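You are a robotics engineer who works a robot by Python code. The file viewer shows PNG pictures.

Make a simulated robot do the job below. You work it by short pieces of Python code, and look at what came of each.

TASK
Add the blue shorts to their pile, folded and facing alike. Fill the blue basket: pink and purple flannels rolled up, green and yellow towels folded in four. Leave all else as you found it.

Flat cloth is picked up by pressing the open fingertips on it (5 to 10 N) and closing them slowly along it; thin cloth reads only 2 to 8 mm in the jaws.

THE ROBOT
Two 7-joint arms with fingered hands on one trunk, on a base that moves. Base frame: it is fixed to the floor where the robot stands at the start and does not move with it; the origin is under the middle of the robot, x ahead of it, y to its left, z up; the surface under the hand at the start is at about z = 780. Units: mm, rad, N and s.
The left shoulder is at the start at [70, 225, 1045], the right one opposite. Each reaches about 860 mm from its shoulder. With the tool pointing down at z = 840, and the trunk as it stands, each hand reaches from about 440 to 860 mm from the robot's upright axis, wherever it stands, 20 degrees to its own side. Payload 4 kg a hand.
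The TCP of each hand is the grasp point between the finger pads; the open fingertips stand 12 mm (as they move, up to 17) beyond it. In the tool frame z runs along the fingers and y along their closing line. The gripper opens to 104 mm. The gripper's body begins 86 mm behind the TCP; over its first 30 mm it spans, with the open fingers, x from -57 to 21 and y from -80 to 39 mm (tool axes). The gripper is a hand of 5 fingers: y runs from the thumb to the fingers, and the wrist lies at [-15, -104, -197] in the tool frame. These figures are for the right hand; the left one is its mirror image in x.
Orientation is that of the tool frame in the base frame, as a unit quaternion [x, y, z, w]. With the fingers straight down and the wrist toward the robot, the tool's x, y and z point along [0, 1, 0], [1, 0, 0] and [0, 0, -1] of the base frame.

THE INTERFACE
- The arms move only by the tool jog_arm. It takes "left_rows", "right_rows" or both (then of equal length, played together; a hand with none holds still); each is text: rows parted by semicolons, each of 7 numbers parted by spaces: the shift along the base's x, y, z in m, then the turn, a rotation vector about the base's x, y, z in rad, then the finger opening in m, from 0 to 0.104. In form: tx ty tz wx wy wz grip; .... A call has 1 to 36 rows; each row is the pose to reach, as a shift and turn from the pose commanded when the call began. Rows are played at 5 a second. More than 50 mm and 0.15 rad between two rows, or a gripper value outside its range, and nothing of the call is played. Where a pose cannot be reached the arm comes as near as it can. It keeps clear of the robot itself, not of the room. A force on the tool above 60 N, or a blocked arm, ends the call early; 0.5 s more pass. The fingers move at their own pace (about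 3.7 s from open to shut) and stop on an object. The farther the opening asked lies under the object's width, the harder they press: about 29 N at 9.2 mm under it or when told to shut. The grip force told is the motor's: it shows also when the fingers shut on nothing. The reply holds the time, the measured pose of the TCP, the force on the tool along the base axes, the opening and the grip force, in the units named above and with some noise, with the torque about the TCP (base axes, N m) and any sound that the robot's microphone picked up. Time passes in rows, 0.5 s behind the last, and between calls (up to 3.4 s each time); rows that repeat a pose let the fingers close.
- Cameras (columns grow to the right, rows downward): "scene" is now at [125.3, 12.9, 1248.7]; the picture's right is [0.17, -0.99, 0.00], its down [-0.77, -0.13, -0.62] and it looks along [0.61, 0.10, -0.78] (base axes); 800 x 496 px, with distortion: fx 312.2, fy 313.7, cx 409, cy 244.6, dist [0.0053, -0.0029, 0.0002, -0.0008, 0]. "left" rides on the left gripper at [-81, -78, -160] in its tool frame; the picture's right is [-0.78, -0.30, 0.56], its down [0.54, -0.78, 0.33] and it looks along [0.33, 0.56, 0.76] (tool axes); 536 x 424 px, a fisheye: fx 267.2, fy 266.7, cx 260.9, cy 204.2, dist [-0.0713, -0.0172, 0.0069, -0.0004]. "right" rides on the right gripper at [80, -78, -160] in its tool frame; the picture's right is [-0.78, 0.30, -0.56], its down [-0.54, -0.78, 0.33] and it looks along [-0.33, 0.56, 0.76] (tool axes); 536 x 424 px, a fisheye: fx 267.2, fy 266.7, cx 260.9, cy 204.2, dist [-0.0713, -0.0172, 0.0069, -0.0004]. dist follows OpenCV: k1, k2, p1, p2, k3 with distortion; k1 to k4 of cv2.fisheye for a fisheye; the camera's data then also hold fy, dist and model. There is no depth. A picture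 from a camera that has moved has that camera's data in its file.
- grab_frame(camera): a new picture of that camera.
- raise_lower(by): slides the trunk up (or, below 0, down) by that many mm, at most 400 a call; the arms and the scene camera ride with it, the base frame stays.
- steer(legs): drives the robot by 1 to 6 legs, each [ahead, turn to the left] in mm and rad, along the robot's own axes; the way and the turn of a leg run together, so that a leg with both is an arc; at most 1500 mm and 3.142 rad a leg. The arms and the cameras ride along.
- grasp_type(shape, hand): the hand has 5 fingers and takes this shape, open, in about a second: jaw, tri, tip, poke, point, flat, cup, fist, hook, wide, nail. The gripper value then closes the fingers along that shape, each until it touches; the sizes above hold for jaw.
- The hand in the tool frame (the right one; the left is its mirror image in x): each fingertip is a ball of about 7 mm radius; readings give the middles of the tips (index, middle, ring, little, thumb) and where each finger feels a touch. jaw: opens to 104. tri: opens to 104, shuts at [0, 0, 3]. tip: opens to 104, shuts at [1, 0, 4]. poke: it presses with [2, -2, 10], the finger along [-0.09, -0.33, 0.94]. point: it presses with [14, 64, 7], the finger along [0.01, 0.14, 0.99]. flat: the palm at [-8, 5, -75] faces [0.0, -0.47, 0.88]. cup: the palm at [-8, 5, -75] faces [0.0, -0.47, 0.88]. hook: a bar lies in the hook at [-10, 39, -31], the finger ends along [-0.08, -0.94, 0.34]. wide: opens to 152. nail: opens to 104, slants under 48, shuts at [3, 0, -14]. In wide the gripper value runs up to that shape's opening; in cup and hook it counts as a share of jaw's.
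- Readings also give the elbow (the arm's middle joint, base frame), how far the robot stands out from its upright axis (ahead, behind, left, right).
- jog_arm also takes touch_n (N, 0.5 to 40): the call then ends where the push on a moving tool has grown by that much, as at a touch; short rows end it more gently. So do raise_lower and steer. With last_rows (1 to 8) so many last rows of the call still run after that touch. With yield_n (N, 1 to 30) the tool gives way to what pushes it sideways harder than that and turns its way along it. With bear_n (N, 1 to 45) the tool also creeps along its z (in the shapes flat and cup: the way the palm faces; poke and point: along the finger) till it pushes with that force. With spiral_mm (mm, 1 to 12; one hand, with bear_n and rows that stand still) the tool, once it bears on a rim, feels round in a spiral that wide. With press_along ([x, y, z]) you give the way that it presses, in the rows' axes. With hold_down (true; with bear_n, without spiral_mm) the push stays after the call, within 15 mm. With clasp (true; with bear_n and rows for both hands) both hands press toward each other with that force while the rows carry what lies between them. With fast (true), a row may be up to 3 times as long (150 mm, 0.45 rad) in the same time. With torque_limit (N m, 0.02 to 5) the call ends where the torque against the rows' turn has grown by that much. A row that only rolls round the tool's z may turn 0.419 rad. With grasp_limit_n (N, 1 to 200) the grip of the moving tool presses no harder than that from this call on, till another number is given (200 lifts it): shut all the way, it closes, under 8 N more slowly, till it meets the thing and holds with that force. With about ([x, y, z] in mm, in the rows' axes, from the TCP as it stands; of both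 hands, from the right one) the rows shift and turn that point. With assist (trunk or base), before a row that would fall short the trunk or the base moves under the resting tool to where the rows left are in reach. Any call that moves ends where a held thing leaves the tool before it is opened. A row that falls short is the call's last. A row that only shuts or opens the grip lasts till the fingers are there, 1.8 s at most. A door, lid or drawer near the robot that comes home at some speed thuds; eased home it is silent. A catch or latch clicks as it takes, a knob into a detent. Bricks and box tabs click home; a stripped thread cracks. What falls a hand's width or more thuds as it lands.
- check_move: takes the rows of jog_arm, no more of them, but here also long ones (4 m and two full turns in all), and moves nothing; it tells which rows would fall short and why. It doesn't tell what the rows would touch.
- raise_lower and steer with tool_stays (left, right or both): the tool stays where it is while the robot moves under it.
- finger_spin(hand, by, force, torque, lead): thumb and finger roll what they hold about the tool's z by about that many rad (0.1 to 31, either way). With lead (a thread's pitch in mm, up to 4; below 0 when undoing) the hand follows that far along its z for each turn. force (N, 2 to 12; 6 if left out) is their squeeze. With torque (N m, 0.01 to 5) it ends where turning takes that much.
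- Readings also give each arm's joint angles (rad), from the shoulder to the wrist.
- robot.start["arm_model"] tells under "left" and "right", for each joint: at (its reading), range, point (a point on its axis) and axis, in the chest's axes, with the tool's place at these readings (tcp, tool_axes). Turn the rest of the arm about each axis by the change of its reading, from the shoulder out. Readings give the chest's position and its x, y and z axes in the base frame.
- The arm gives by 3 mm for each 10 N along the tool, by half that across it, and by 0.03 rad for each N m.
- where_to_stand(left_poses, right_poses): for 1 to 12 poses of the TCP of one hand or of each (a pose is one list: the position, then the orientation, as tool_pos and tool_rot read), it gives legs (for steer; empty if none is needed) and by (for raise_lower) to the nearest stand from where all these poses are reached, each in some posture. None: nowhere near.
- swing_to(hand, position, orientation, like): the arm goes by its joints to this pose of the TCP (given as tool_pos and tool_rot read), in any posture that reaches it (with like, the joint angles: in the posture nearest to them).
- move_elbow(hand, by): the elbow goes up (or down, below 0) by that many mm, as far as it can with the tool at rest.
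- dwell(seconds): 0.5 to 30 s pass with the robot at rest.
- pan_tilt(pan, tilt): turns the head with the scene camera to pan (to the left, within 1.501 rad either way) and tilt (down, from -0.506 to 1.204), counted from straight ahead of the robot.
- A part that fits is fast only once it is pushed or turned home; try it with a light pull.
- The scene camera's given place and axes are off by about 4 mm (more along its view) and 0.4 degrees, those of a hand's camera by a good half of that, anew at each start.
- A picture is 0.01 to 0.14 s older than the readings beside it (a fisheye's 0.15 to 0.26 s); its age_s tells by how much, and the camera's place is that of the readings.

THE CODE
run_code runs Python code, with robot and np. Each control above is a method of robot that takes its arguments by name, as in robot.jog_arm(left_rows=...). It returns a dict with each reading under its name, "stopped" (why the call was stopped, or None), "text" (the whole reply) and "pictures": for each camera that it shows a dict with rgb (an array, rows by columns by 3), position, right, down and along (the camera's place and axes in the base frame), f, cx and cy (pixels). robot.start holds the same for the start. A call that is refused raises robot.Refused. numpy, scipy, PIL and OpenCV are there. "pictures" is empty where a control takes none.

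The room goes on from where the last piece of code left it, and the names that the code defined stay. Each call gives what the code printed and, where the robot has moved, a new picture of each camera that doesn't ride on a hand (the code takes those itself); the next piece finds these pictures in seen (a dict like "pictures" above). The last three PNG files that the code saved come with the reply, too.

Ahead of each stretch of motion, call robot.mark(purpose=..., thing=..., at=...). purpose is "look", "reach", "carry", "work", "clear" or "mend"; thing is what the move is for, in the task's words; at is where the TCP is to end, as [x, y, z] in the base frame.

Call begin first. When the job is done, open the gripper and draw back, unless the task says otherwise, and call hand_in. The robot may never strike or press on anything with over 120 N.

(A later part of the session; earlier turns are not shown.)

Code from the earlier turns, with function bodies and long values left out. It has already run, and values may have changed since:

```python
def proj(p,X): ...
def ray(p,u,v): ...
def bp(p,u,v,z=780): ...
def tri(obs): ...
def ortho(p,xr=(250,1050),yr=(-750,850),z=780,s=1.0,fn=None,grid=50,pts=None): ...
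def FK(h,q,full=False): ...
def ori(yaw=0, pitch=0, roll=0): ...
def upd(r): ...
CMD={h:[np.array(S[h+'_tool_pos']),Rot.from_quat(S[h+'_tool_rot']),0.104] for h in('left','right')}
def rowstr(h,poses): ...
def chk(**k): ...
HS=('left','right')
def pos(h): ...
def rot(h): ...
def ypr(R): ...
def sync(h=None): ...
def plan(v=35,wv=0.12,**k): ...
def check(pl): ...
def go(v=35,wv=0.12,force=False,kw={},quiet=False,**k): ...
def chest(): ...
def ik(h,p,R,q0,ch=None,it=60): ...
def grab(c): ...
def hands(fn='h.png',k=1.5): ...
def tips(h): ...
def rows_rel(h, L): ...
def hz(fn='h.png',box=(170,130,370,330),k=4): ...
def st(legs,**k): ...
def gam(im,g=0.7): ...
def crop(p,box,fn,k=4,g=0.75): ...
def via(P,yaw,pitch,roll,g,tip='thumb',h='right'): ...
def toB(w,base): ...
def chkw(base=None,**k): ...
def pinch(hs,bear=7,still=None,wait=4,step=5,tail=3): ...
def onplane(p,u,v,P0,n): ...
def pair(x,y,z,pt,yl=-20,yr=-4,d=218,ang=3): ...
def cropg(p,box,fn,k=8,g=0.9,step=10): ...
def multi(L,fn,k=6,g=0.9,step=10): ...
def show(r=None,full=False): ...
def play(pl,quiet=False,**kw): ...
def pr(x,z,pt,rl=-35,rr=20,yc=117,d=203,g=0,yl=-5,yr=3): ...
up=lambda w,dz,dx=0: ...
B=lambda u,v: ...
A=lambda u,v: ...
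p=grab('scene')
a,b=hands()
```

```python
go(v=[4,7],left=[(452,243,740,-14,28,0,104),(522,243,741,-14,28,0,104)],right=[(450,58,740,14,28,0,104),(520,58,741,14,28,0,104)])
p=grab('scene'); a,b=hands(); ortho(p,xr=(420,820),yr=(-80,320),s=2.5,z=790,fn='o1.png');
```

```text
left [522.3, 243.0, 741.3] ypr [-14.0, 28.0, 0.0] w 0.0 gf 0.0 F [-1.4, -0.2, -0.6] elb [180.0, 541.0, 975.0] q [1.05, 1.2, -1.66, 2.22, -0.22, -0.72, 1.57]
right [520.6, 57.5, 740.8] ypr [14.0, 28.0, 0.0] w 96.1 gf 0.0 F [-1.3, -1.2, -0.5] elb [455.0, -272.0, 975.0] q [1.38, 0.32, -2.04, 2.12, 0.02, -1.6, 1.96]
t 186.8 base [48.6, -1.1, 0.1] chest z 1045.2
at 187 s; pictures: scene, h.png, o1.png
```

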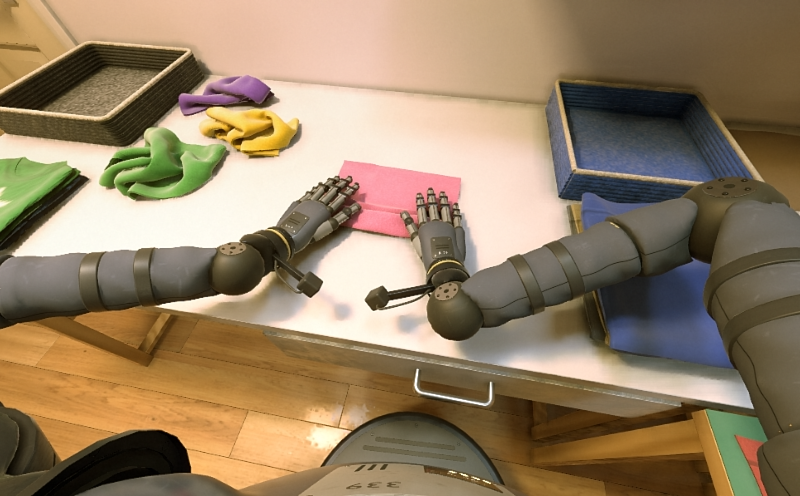

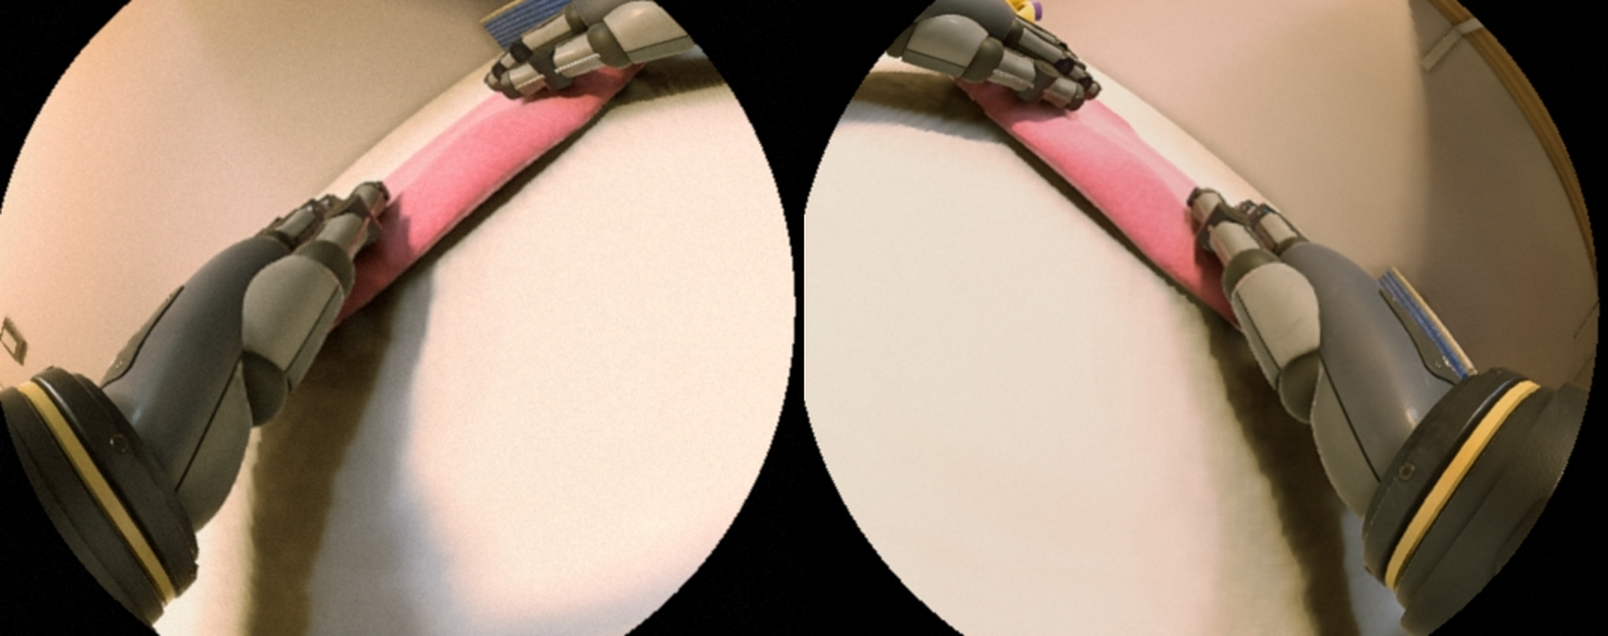

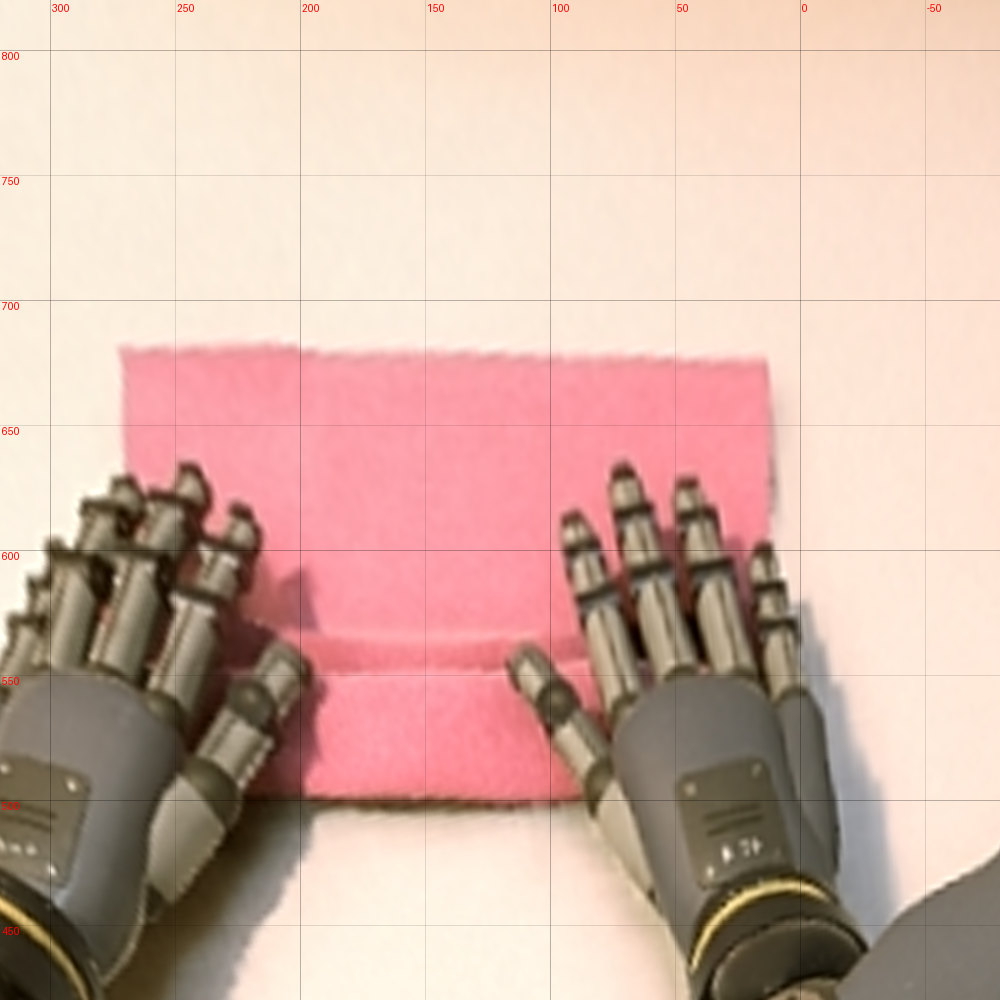

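```python
robot.mark(purpose="work",thing="pink flannel",at=[508,235,795])
go(v=24,wv=0.1,left=[(520,240,790,-14,24,0,104),(515,236,850,-12,8,-3,104)],right=[(520,55,790,14,24,0,104),(515,50,850,12,8,3,104)],quiet=True)
for h in HS: upd(robot.grasp_type(shape='jaw',hand=h)); CMD[h][2]=0.104
sync()
p=grab('scene'); a,b=hands()
ortho(a,xr=(450,720),yr=(0,300),s=3,z=792,fn='o1.png');ortho(b,xr=(450,720),yr=(0,300),s=3,z=792,fn='o2.png');
```

```text
at 190 s; pictures: scene, h.png, o1.png, o2.png
```

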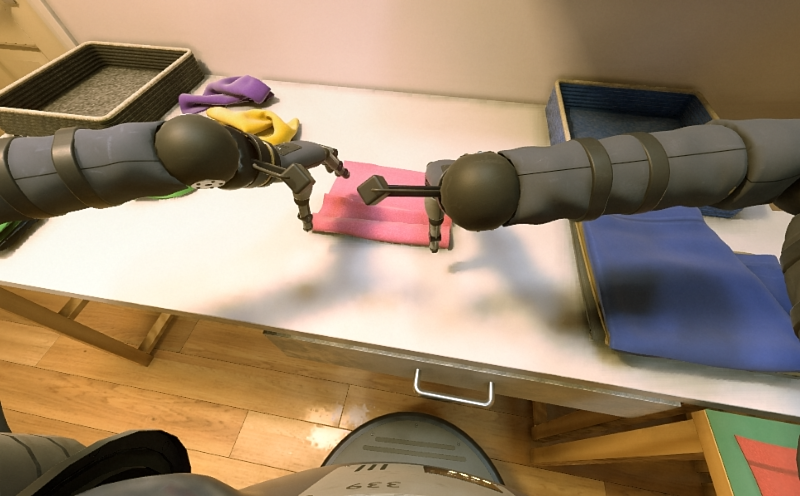

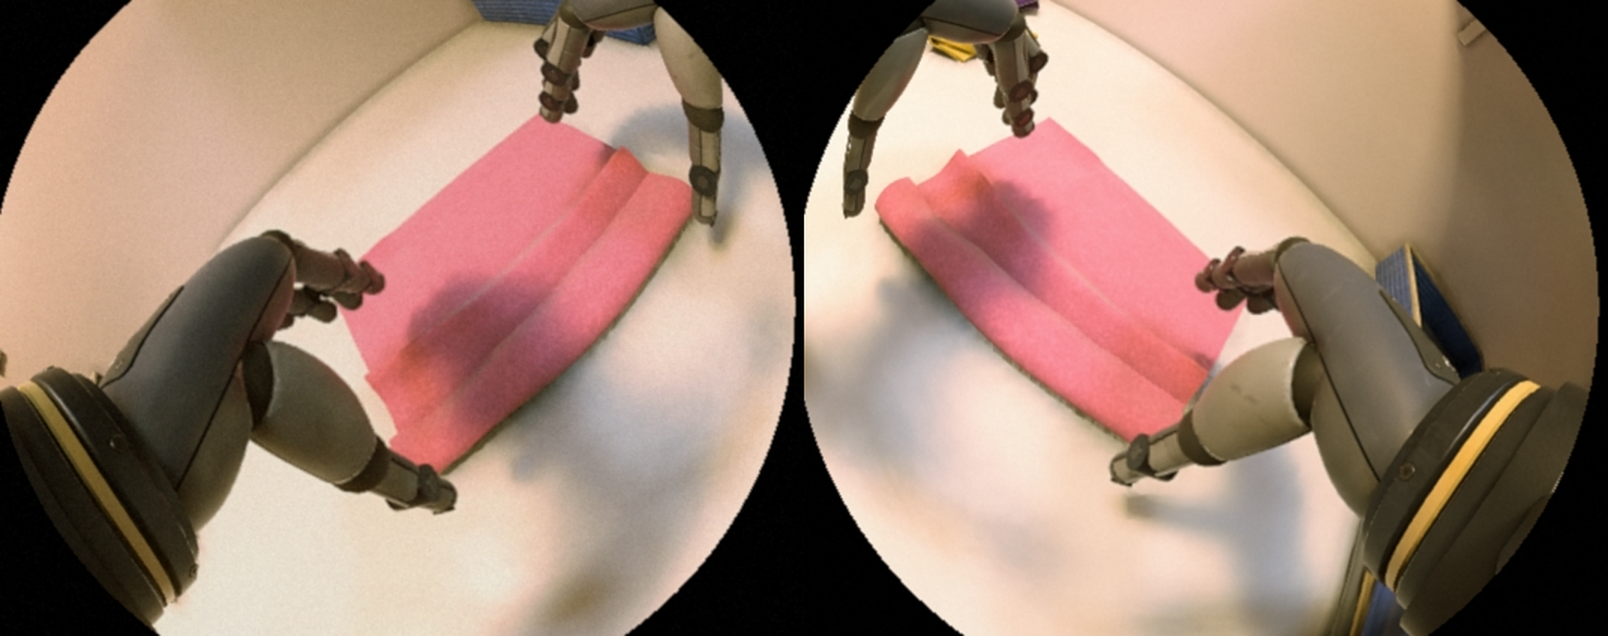

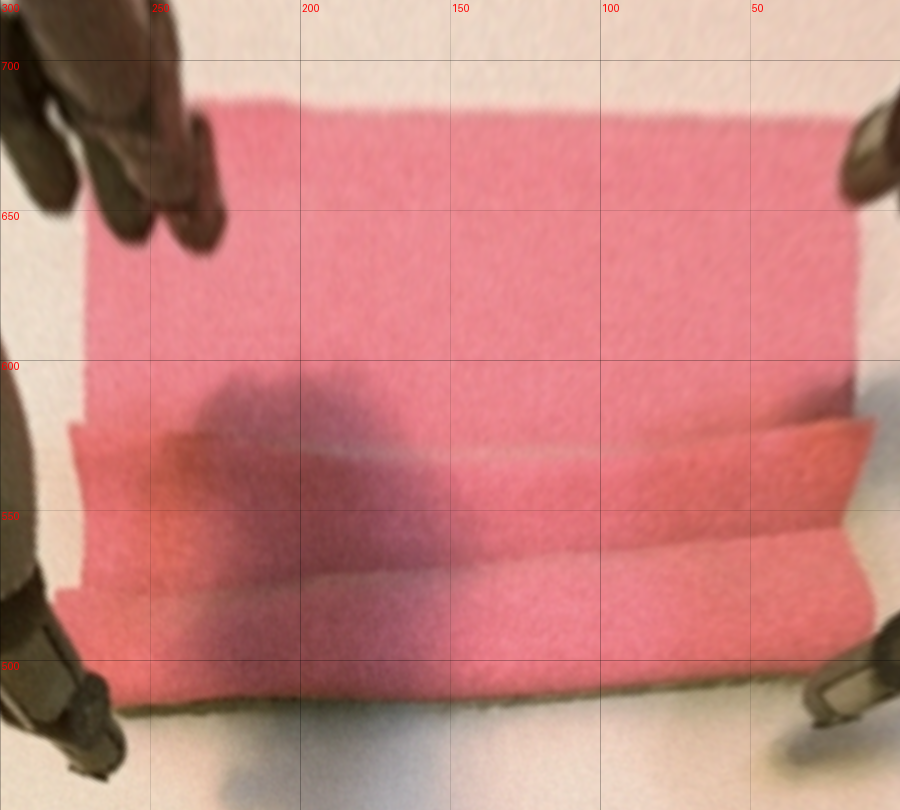

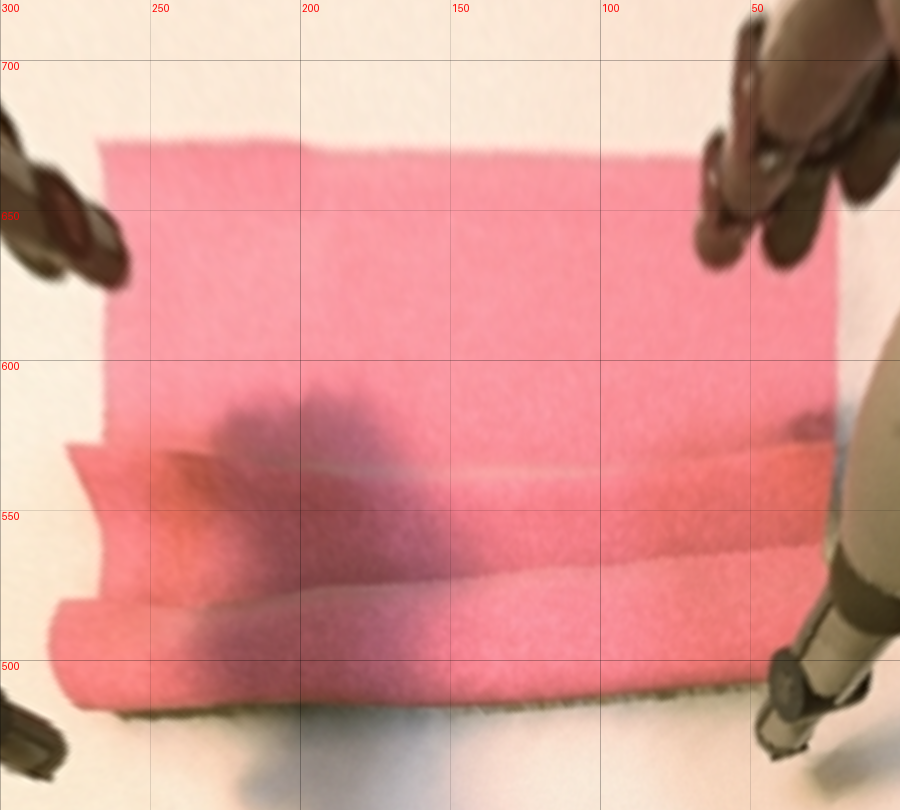

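```python
Ls=via((477,232,791),-12,8,-3,18,h='left'); Rs=via((484,48,791),12,8,3,18)
go(v=[4,12],left=[up(Ls,28),Ls],right=[up(Rs,28),Rs],quiet=True)
r=pinch(HS,4,{'left':1,'right':1},wait=3,step=4,tail=2)
hz('h0.png',box=(150,130,400,350),k=3)
l0,r0=pos('left'),pos('right')
def W2(dx,z,pt,g=0,dy=0): return (l0[0]+dx,l0[1]+dy,z,-12,pt,-3,g),(r0[0]+dx,r0[1]-dy,z,12,pt,3,g)
W=[W2(-12,800,8),W2(0,820,0),W2(22,824,-12),W2(42,812,-26),W2(47,805,-30)]
go(v=6,wv=0.08,left=[w[0] for w in W],right=[w[1] for w in W])
p=grab('scene'); a,b=hands(); hz('c1.png',box=(150,130,400,350),k=3);
```

```text
STOPPED: stopped in row 7 (left hand): the held thing left the tool; the commanded pose is now the measured one
  > stopped in row 7 (left hand): the held thing left the tool; the commanded pose is now the measured one
left [497.0, 226.4, 795.5] ypr [-12.0, 8.0, -3.0] w 5.9 gf 20.9 F [-0.1, 0.9, 1.9] elb [213.0, 538.0, 1029.0] q [1.46, 1.15, -1.73, 2.31, 0.66, -0.94, 1.17]
right [504.1, 52.4, 796.7] ypr [12.0, 8.0, 3.0] w 4.3 gf 22.6 F [-1.0, -1.2, 1.1] elb [457.0, -296.0, 1025.0] q [1.5, 0.4, -1.76, 2.17, 0.61, -1.51, 1.78]
t 197.2 base [48.6, -1.1, 0.1] chest z 1049.1
STOPPED: stopped in row 3 (left hand): the held thing left the tool; the commanded pose is now the measured one
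  > stopped in row 3 (left hand): the held thing left the tool; the commanded pose is now the measured one
left [485.7, 226.3, 799.0] ypr [-12.0, 8.0, -3.0] w 0.0 gf 0.0 F [-0.2, 0.7, 2.1] elb [206.0, 540.0, 1029.0] q [1.46, 1.17, -1.72, 2.35, 0.66, -0.96, 1.18]
right [493.0, 52.1, 799.7] ypr [12.0, 8.0, 3.0] w 0.0 gf 20.6 F [1.2, -0.9, 1.9] elb [458.0, -293.0, 1024.0] q [1.5, 0.39, -1.76, 2.2, 0.61, -1.54, 1.8]
t 198.0 base [48.6, -1.1, 0.1] chest z 1049.1
at 199 s; pictures: scene, h0.png, h.png, c1.png
```

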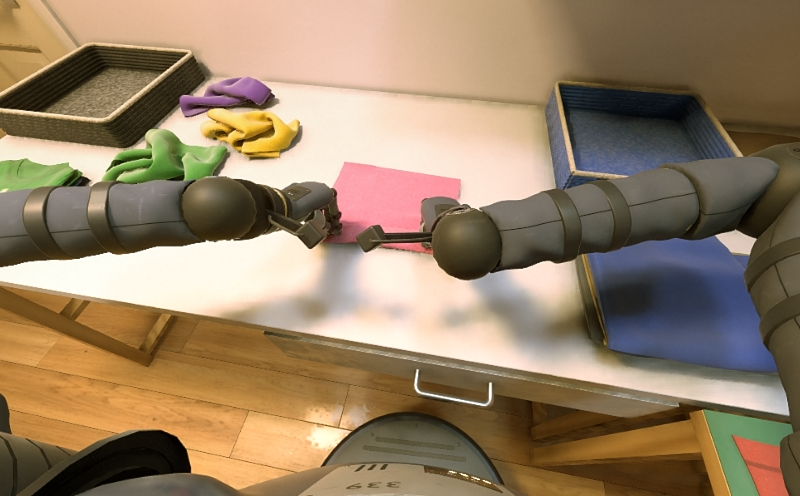

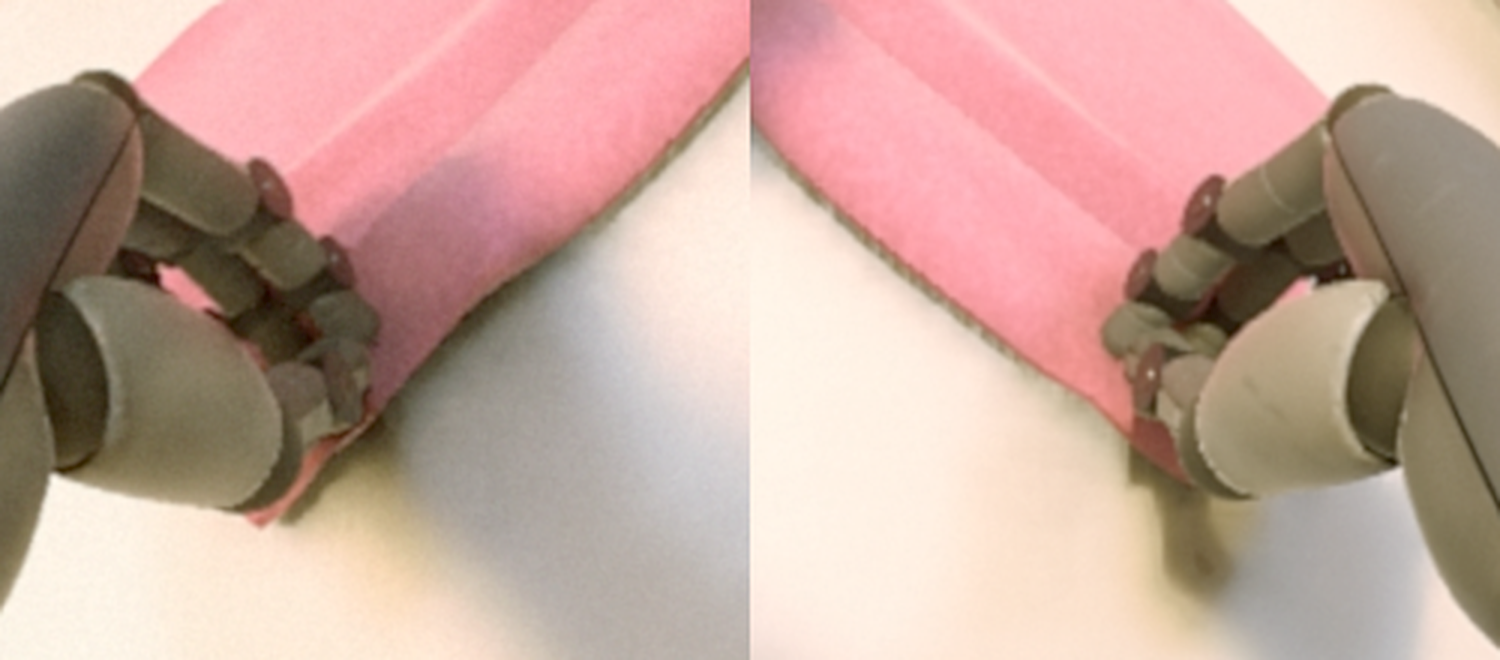

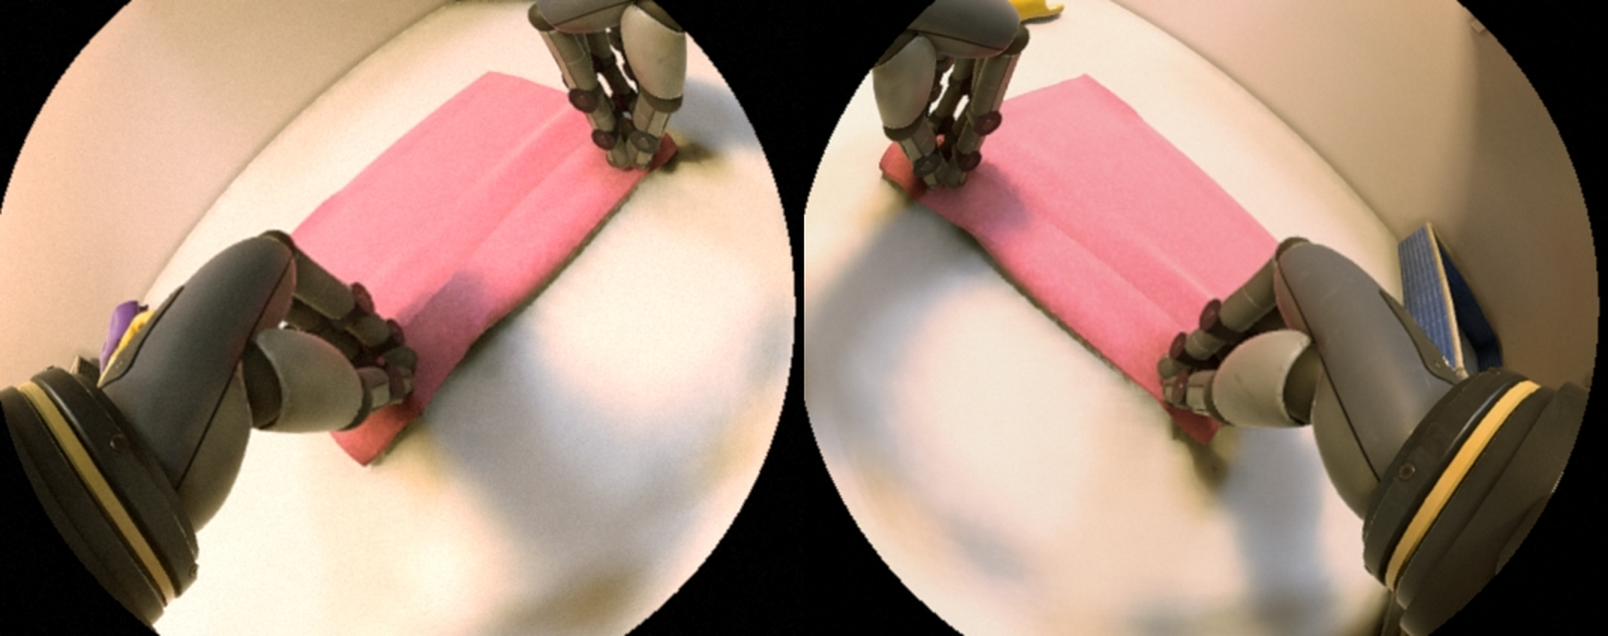

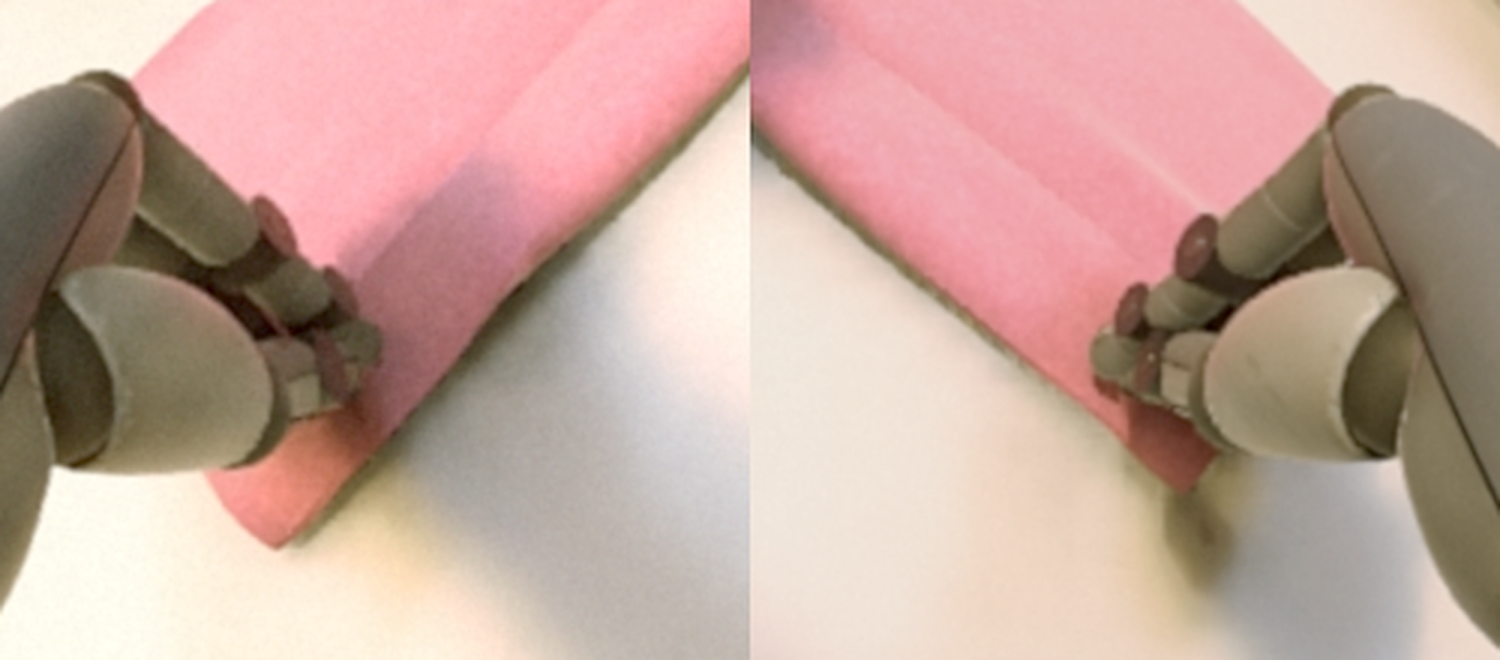

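```python
robot.mark(purpose="mend",thing="pink flannel",at=[500,228,795])
go(v=4,left=[(490,226,816,-12,6,-3,14),(500,226,826,-12,5,-3,56)],right=[(497,52,816,12,6,3,14),(506,52,826,12,5,3,56)])
p=grab('scene'); a,b=hands()
ortho(a,xr=(450,720),yr=(0,300),s=3,z=790,fn='o1.png',pts=tips('left'));ortho(b,xr=(450,720),yr=(0,300),s=3,z=790,fn='o2.png',pts=tips('right'));
```

```text
left [500.2, 225.9, 825.4] ypr [-12.0, 5.0, -3.0] w 54.9 gf 0.1 F [-0.5, 1.1, -1.0] elb [219.0, 536.0, 1042.0] q [1.54, 1.13, -1.68, 2.29, 0.87, -1.0, 1.08]
right [505.6, 51.1, 825.7] ypr [12.0, 5.0, 3.0] w 54.6 gf 0.0 F [-0.8, 0.9, -0.4] elb [456.0, -301.0, 1040.0] q [1.55, 0.42, -1.68, 2.16, 0.75, -1.51, 1.71]
t 201.6 base [48.6, -1.1, 0.1] chest z 1049.1
at 202 s; pictures: scene, h.png, o1.png, o2.png
```

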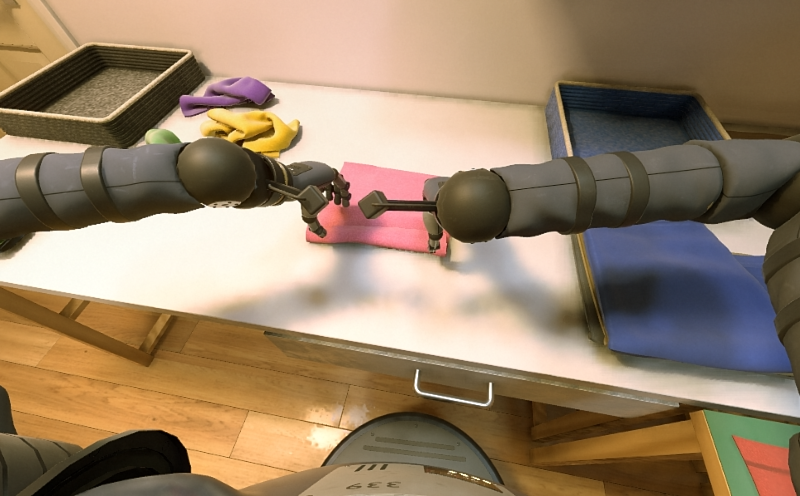

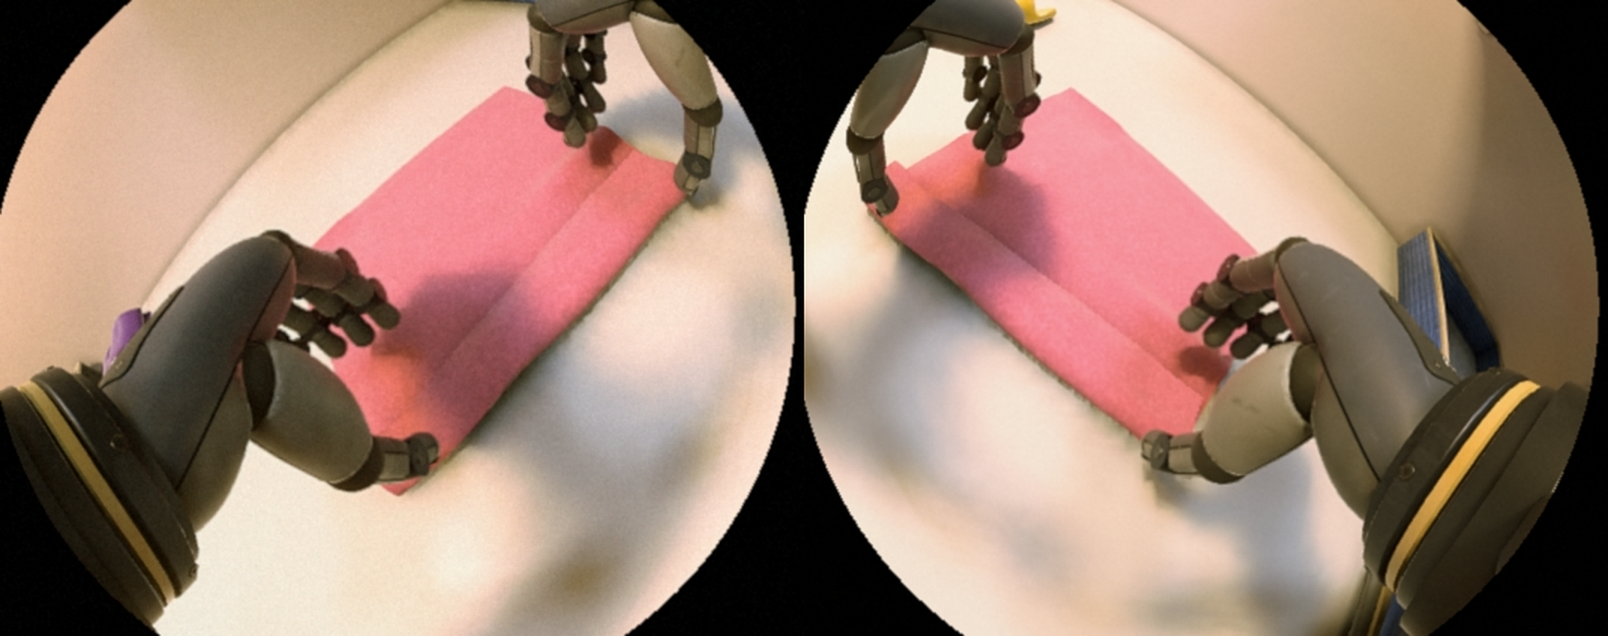

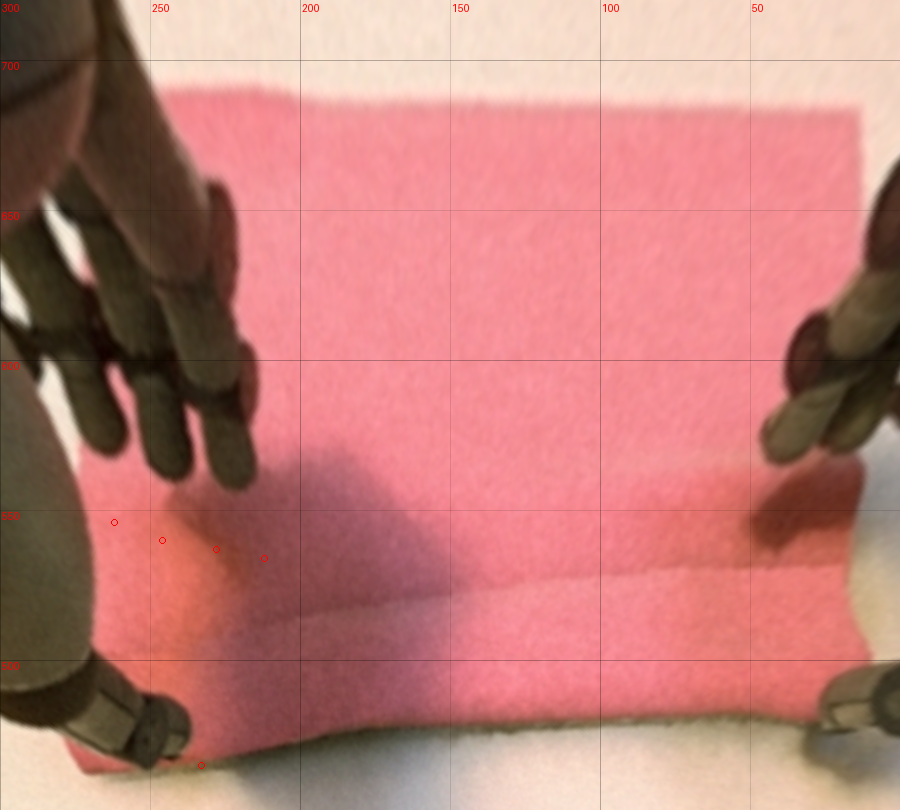

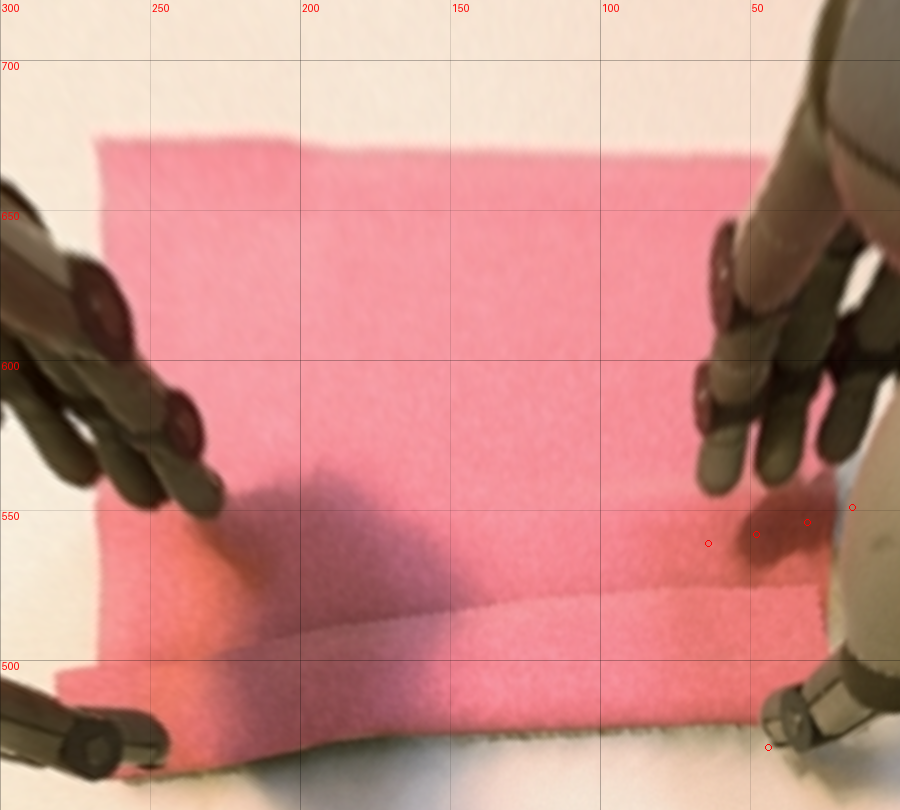

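```python
def LR(xl,xr,z,pt,g,gl=None,yl=232,yr=48): return via((xl,yl,z),-12,pt,-3,gl or g,h='left'),via((xr,yr,z),12,pt,3,g)
W=[LR(454,469,802,5,54,48),LR(454,469,788,5,54,48),LR(457,471,788,12,15)]
go(v=[8,7,2.4],left=[w[0] for w in W],right=[w[1] for w in W],quiet=False)
print(tips('left'),tips('right'))
hands('h0.png')
W=[LR(461,475,795,4,26),LR(474,488,801,6,42),LR(500,514,801,12,50)]
go(v=[3,4,5],wv=0.06,left=[w[0] for w in W],right=[w[1] for w in W])
p=grab('scene'); a,b=hands(); ortho(p,xr=(420,720),yr=(-20,320),s=3,z=792,fn='o1.png');
```

```text
left [469.8, 229.2, 795.3] ypr [-12.0, 12.0, -3.0] w 14.6 gf 9.5 F [-0.6, 1.0, 0.1] elb [182.0, 548.0, 1022.0] q [1.38, 1.24, -1.71, 2.42, 0.51, -0.92, 1.23]
right [484.0, 50.8, 794.7] ypr [12.0, 12.0, 3.0] w 15.8 gf 13.1 F [0.8, -0.6, 0.4] elb [457.0, -292.0, 1013.0] q [1.47, 0.39, -1.79, 2.25, 0.49, -1.59, 1.85]
t 204.7 base [48.6, -1.1, 0.1] chest z 1049.3
[[482. 219. 795.]
 [485. 237. 795.]
 [487. 253. 796.]
 [489. 269. 808.]
 [468. 227. 796.]] [[496.  60. 795.]
 [500.  43. 793.]
 [502.  26. 795.]
 [504.  11. 808.]
 [480.  52. 794.]]
left [529.9, 225.8, 810.7] ypr [-12.0, 12.0, -3.0] w 49.3 gf 0.1 F [-2.0, 0.3, 0.6] elb [222.0, 534.0, 1027.0] q [1.44, 1.12, -1.68, 2.24, 0.65, -0.9, 1.15]
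right [543.9, 53.6, 810.9] ypr [12.0, 12.0, 3.0] w 49.0 gf 0.0 F [-1.2, 0.4, 1.5] elb [455.0, -304.0, 1031.0] q [1.52, 0.43, -1.75, 2.1, 0.57, -1.44, 1.72]
t 209.3 base [48.6, -1.1, 0.1] chest z 1049.0
at 209 s; pictures: scene, h0.png, h.png, o1.png
```

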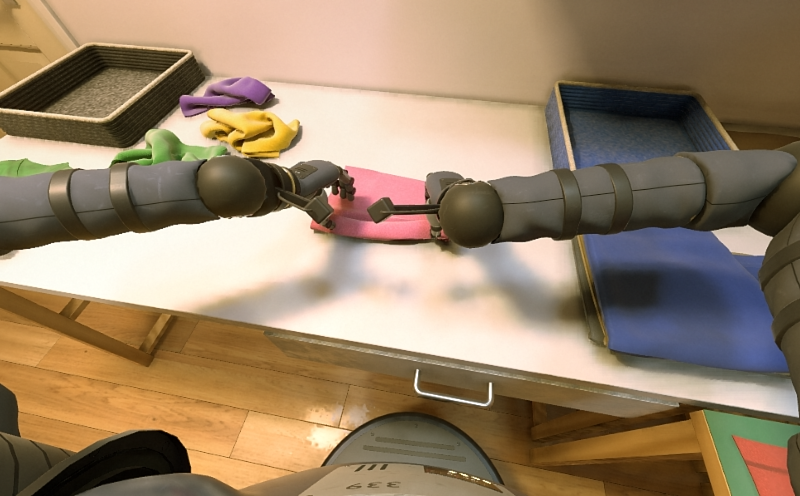

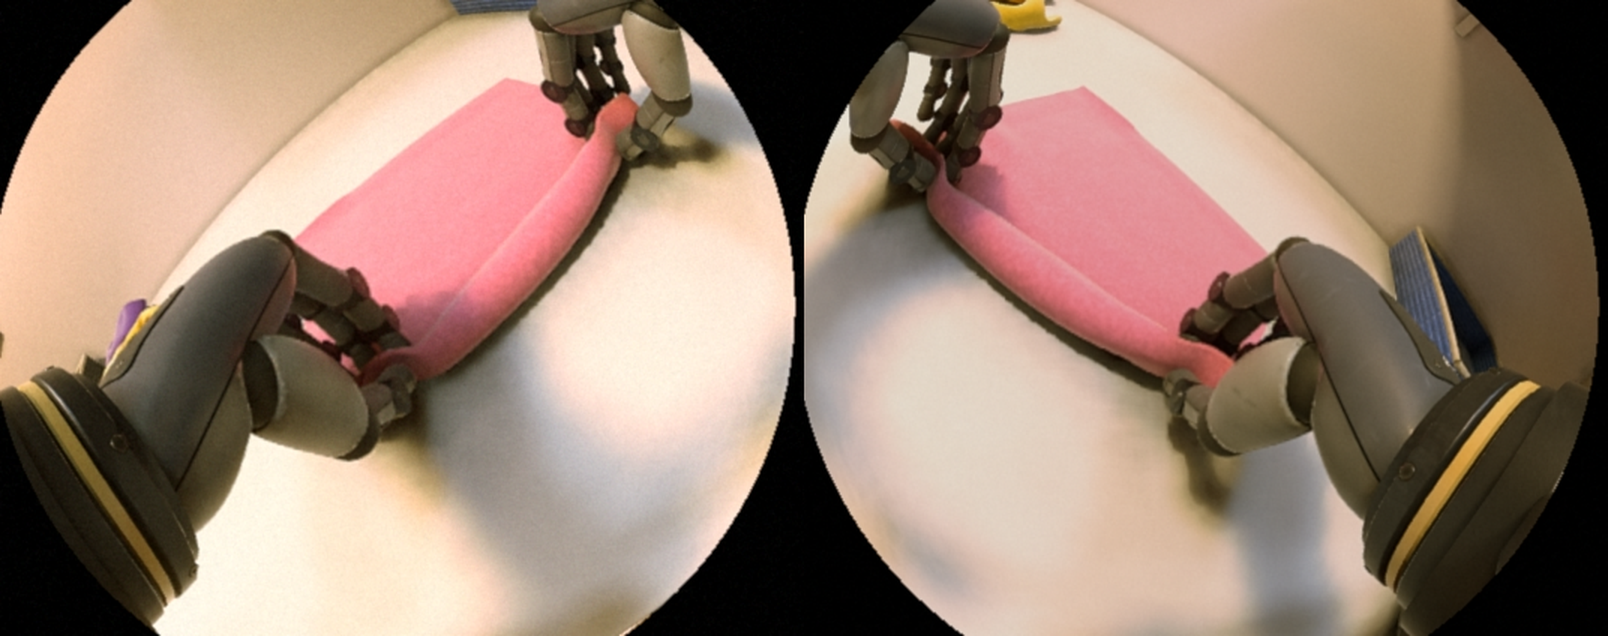

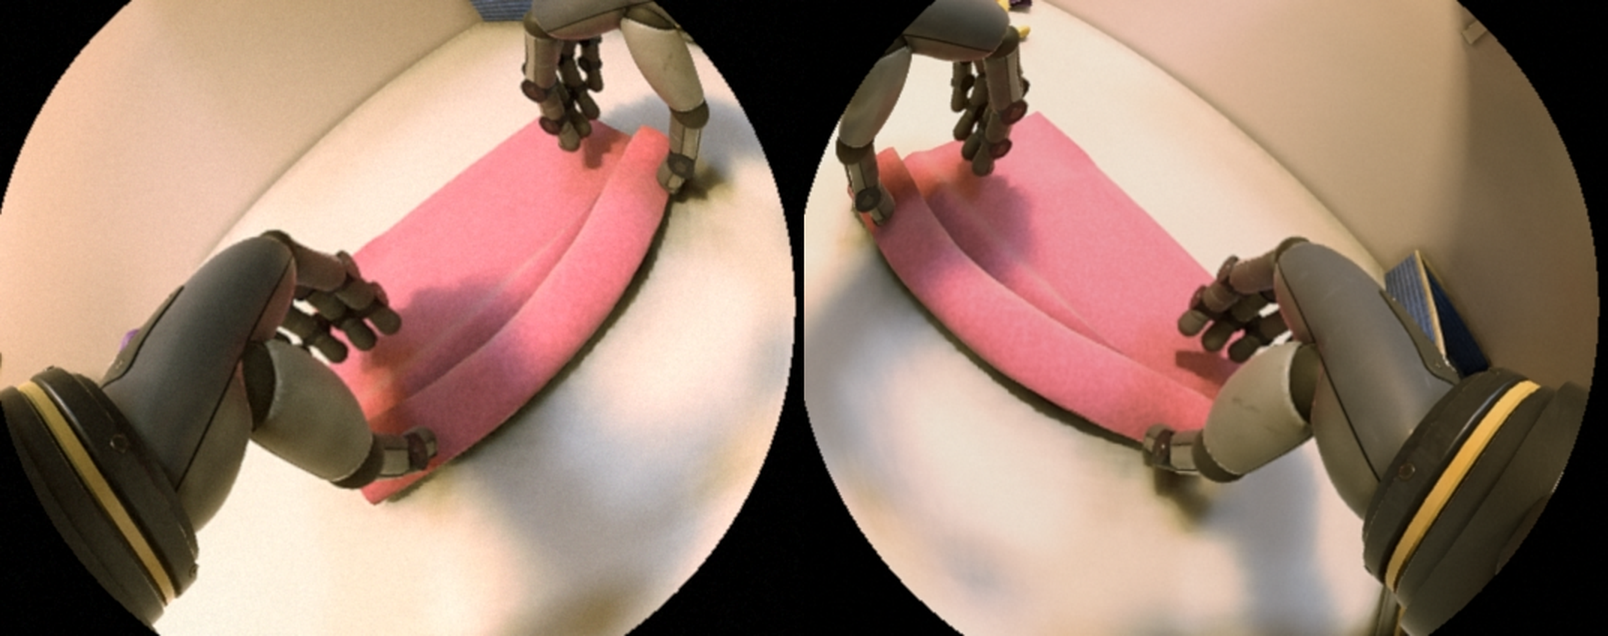

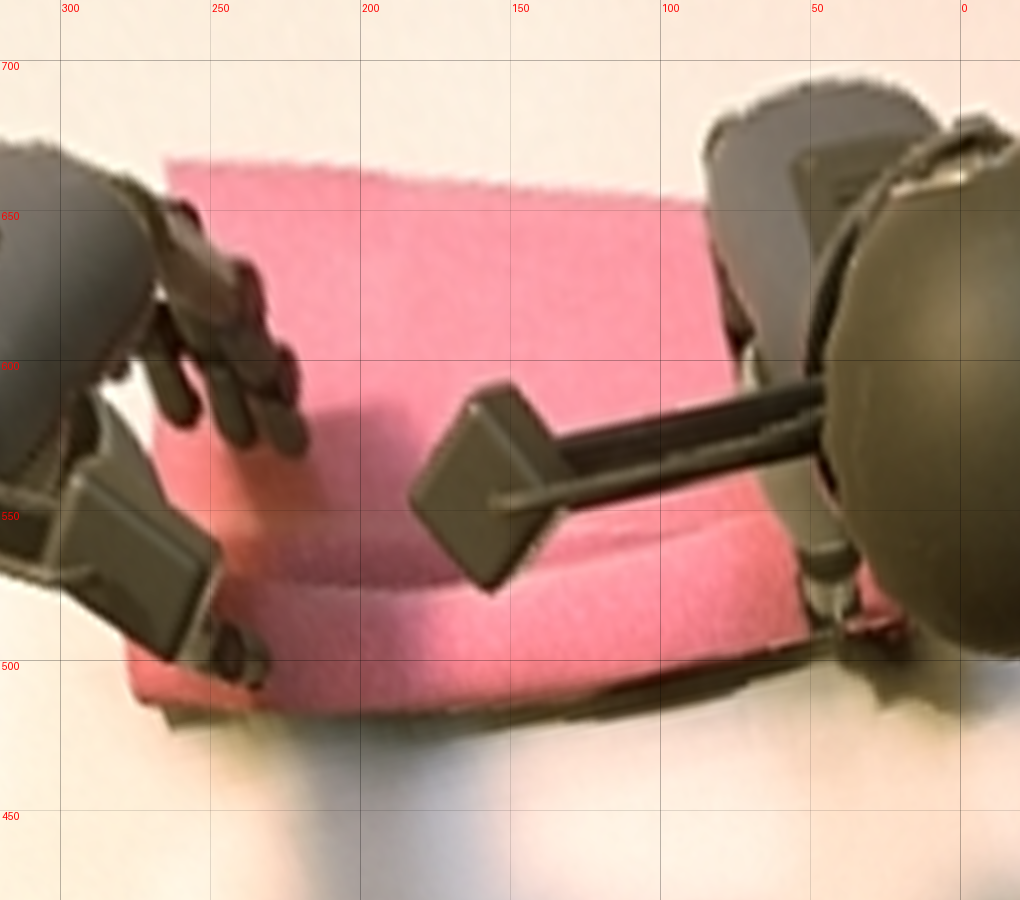

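```python
robot.mark(purpose="work",thing="pink flannel",at=[570,226,811])
W=[LR(545,526,801,12,50)]
go(v=6,wv=0.06,left=[w[0] for w in W],right=[w[1] for w in W])
p=grab('scene'); a,b=hands(); ortho(p,xr=(420,720),yr=(-20,320),s=3,z=792,fn='o1.png'); ortho(b,xr=(420,720),yr=(-20,320),s=3,z=792,fn='o2.png');
```

```text
left [575.5, 225.6, 811.3] ypr [-12.0, 12.0, -3.0] w 49.3 gf 0.1 F [-1.1, -0.2, 0.2] elb [250.0, 520.0, 1030.0] q [1.48, 1.02, -1.69, 2.08, 0.72, -0.84, 1.09]
right [556.6, 54.5, 811.2] ypr [12.0, 12.0, 3.0] w 49.0 gf 0.1 F [-0.8, -1.0, -1.0] elb [455.0, -305.0, 1030.0] q [1.52, 0.43, -1.74, 2.06, 0.56, -1.4, 1.69]
t 211.1 base [48.6, -1.1, 0.1] chest z 1048.9
at 211 s; pictures: scene, h.png, o1.png, o2.png
```

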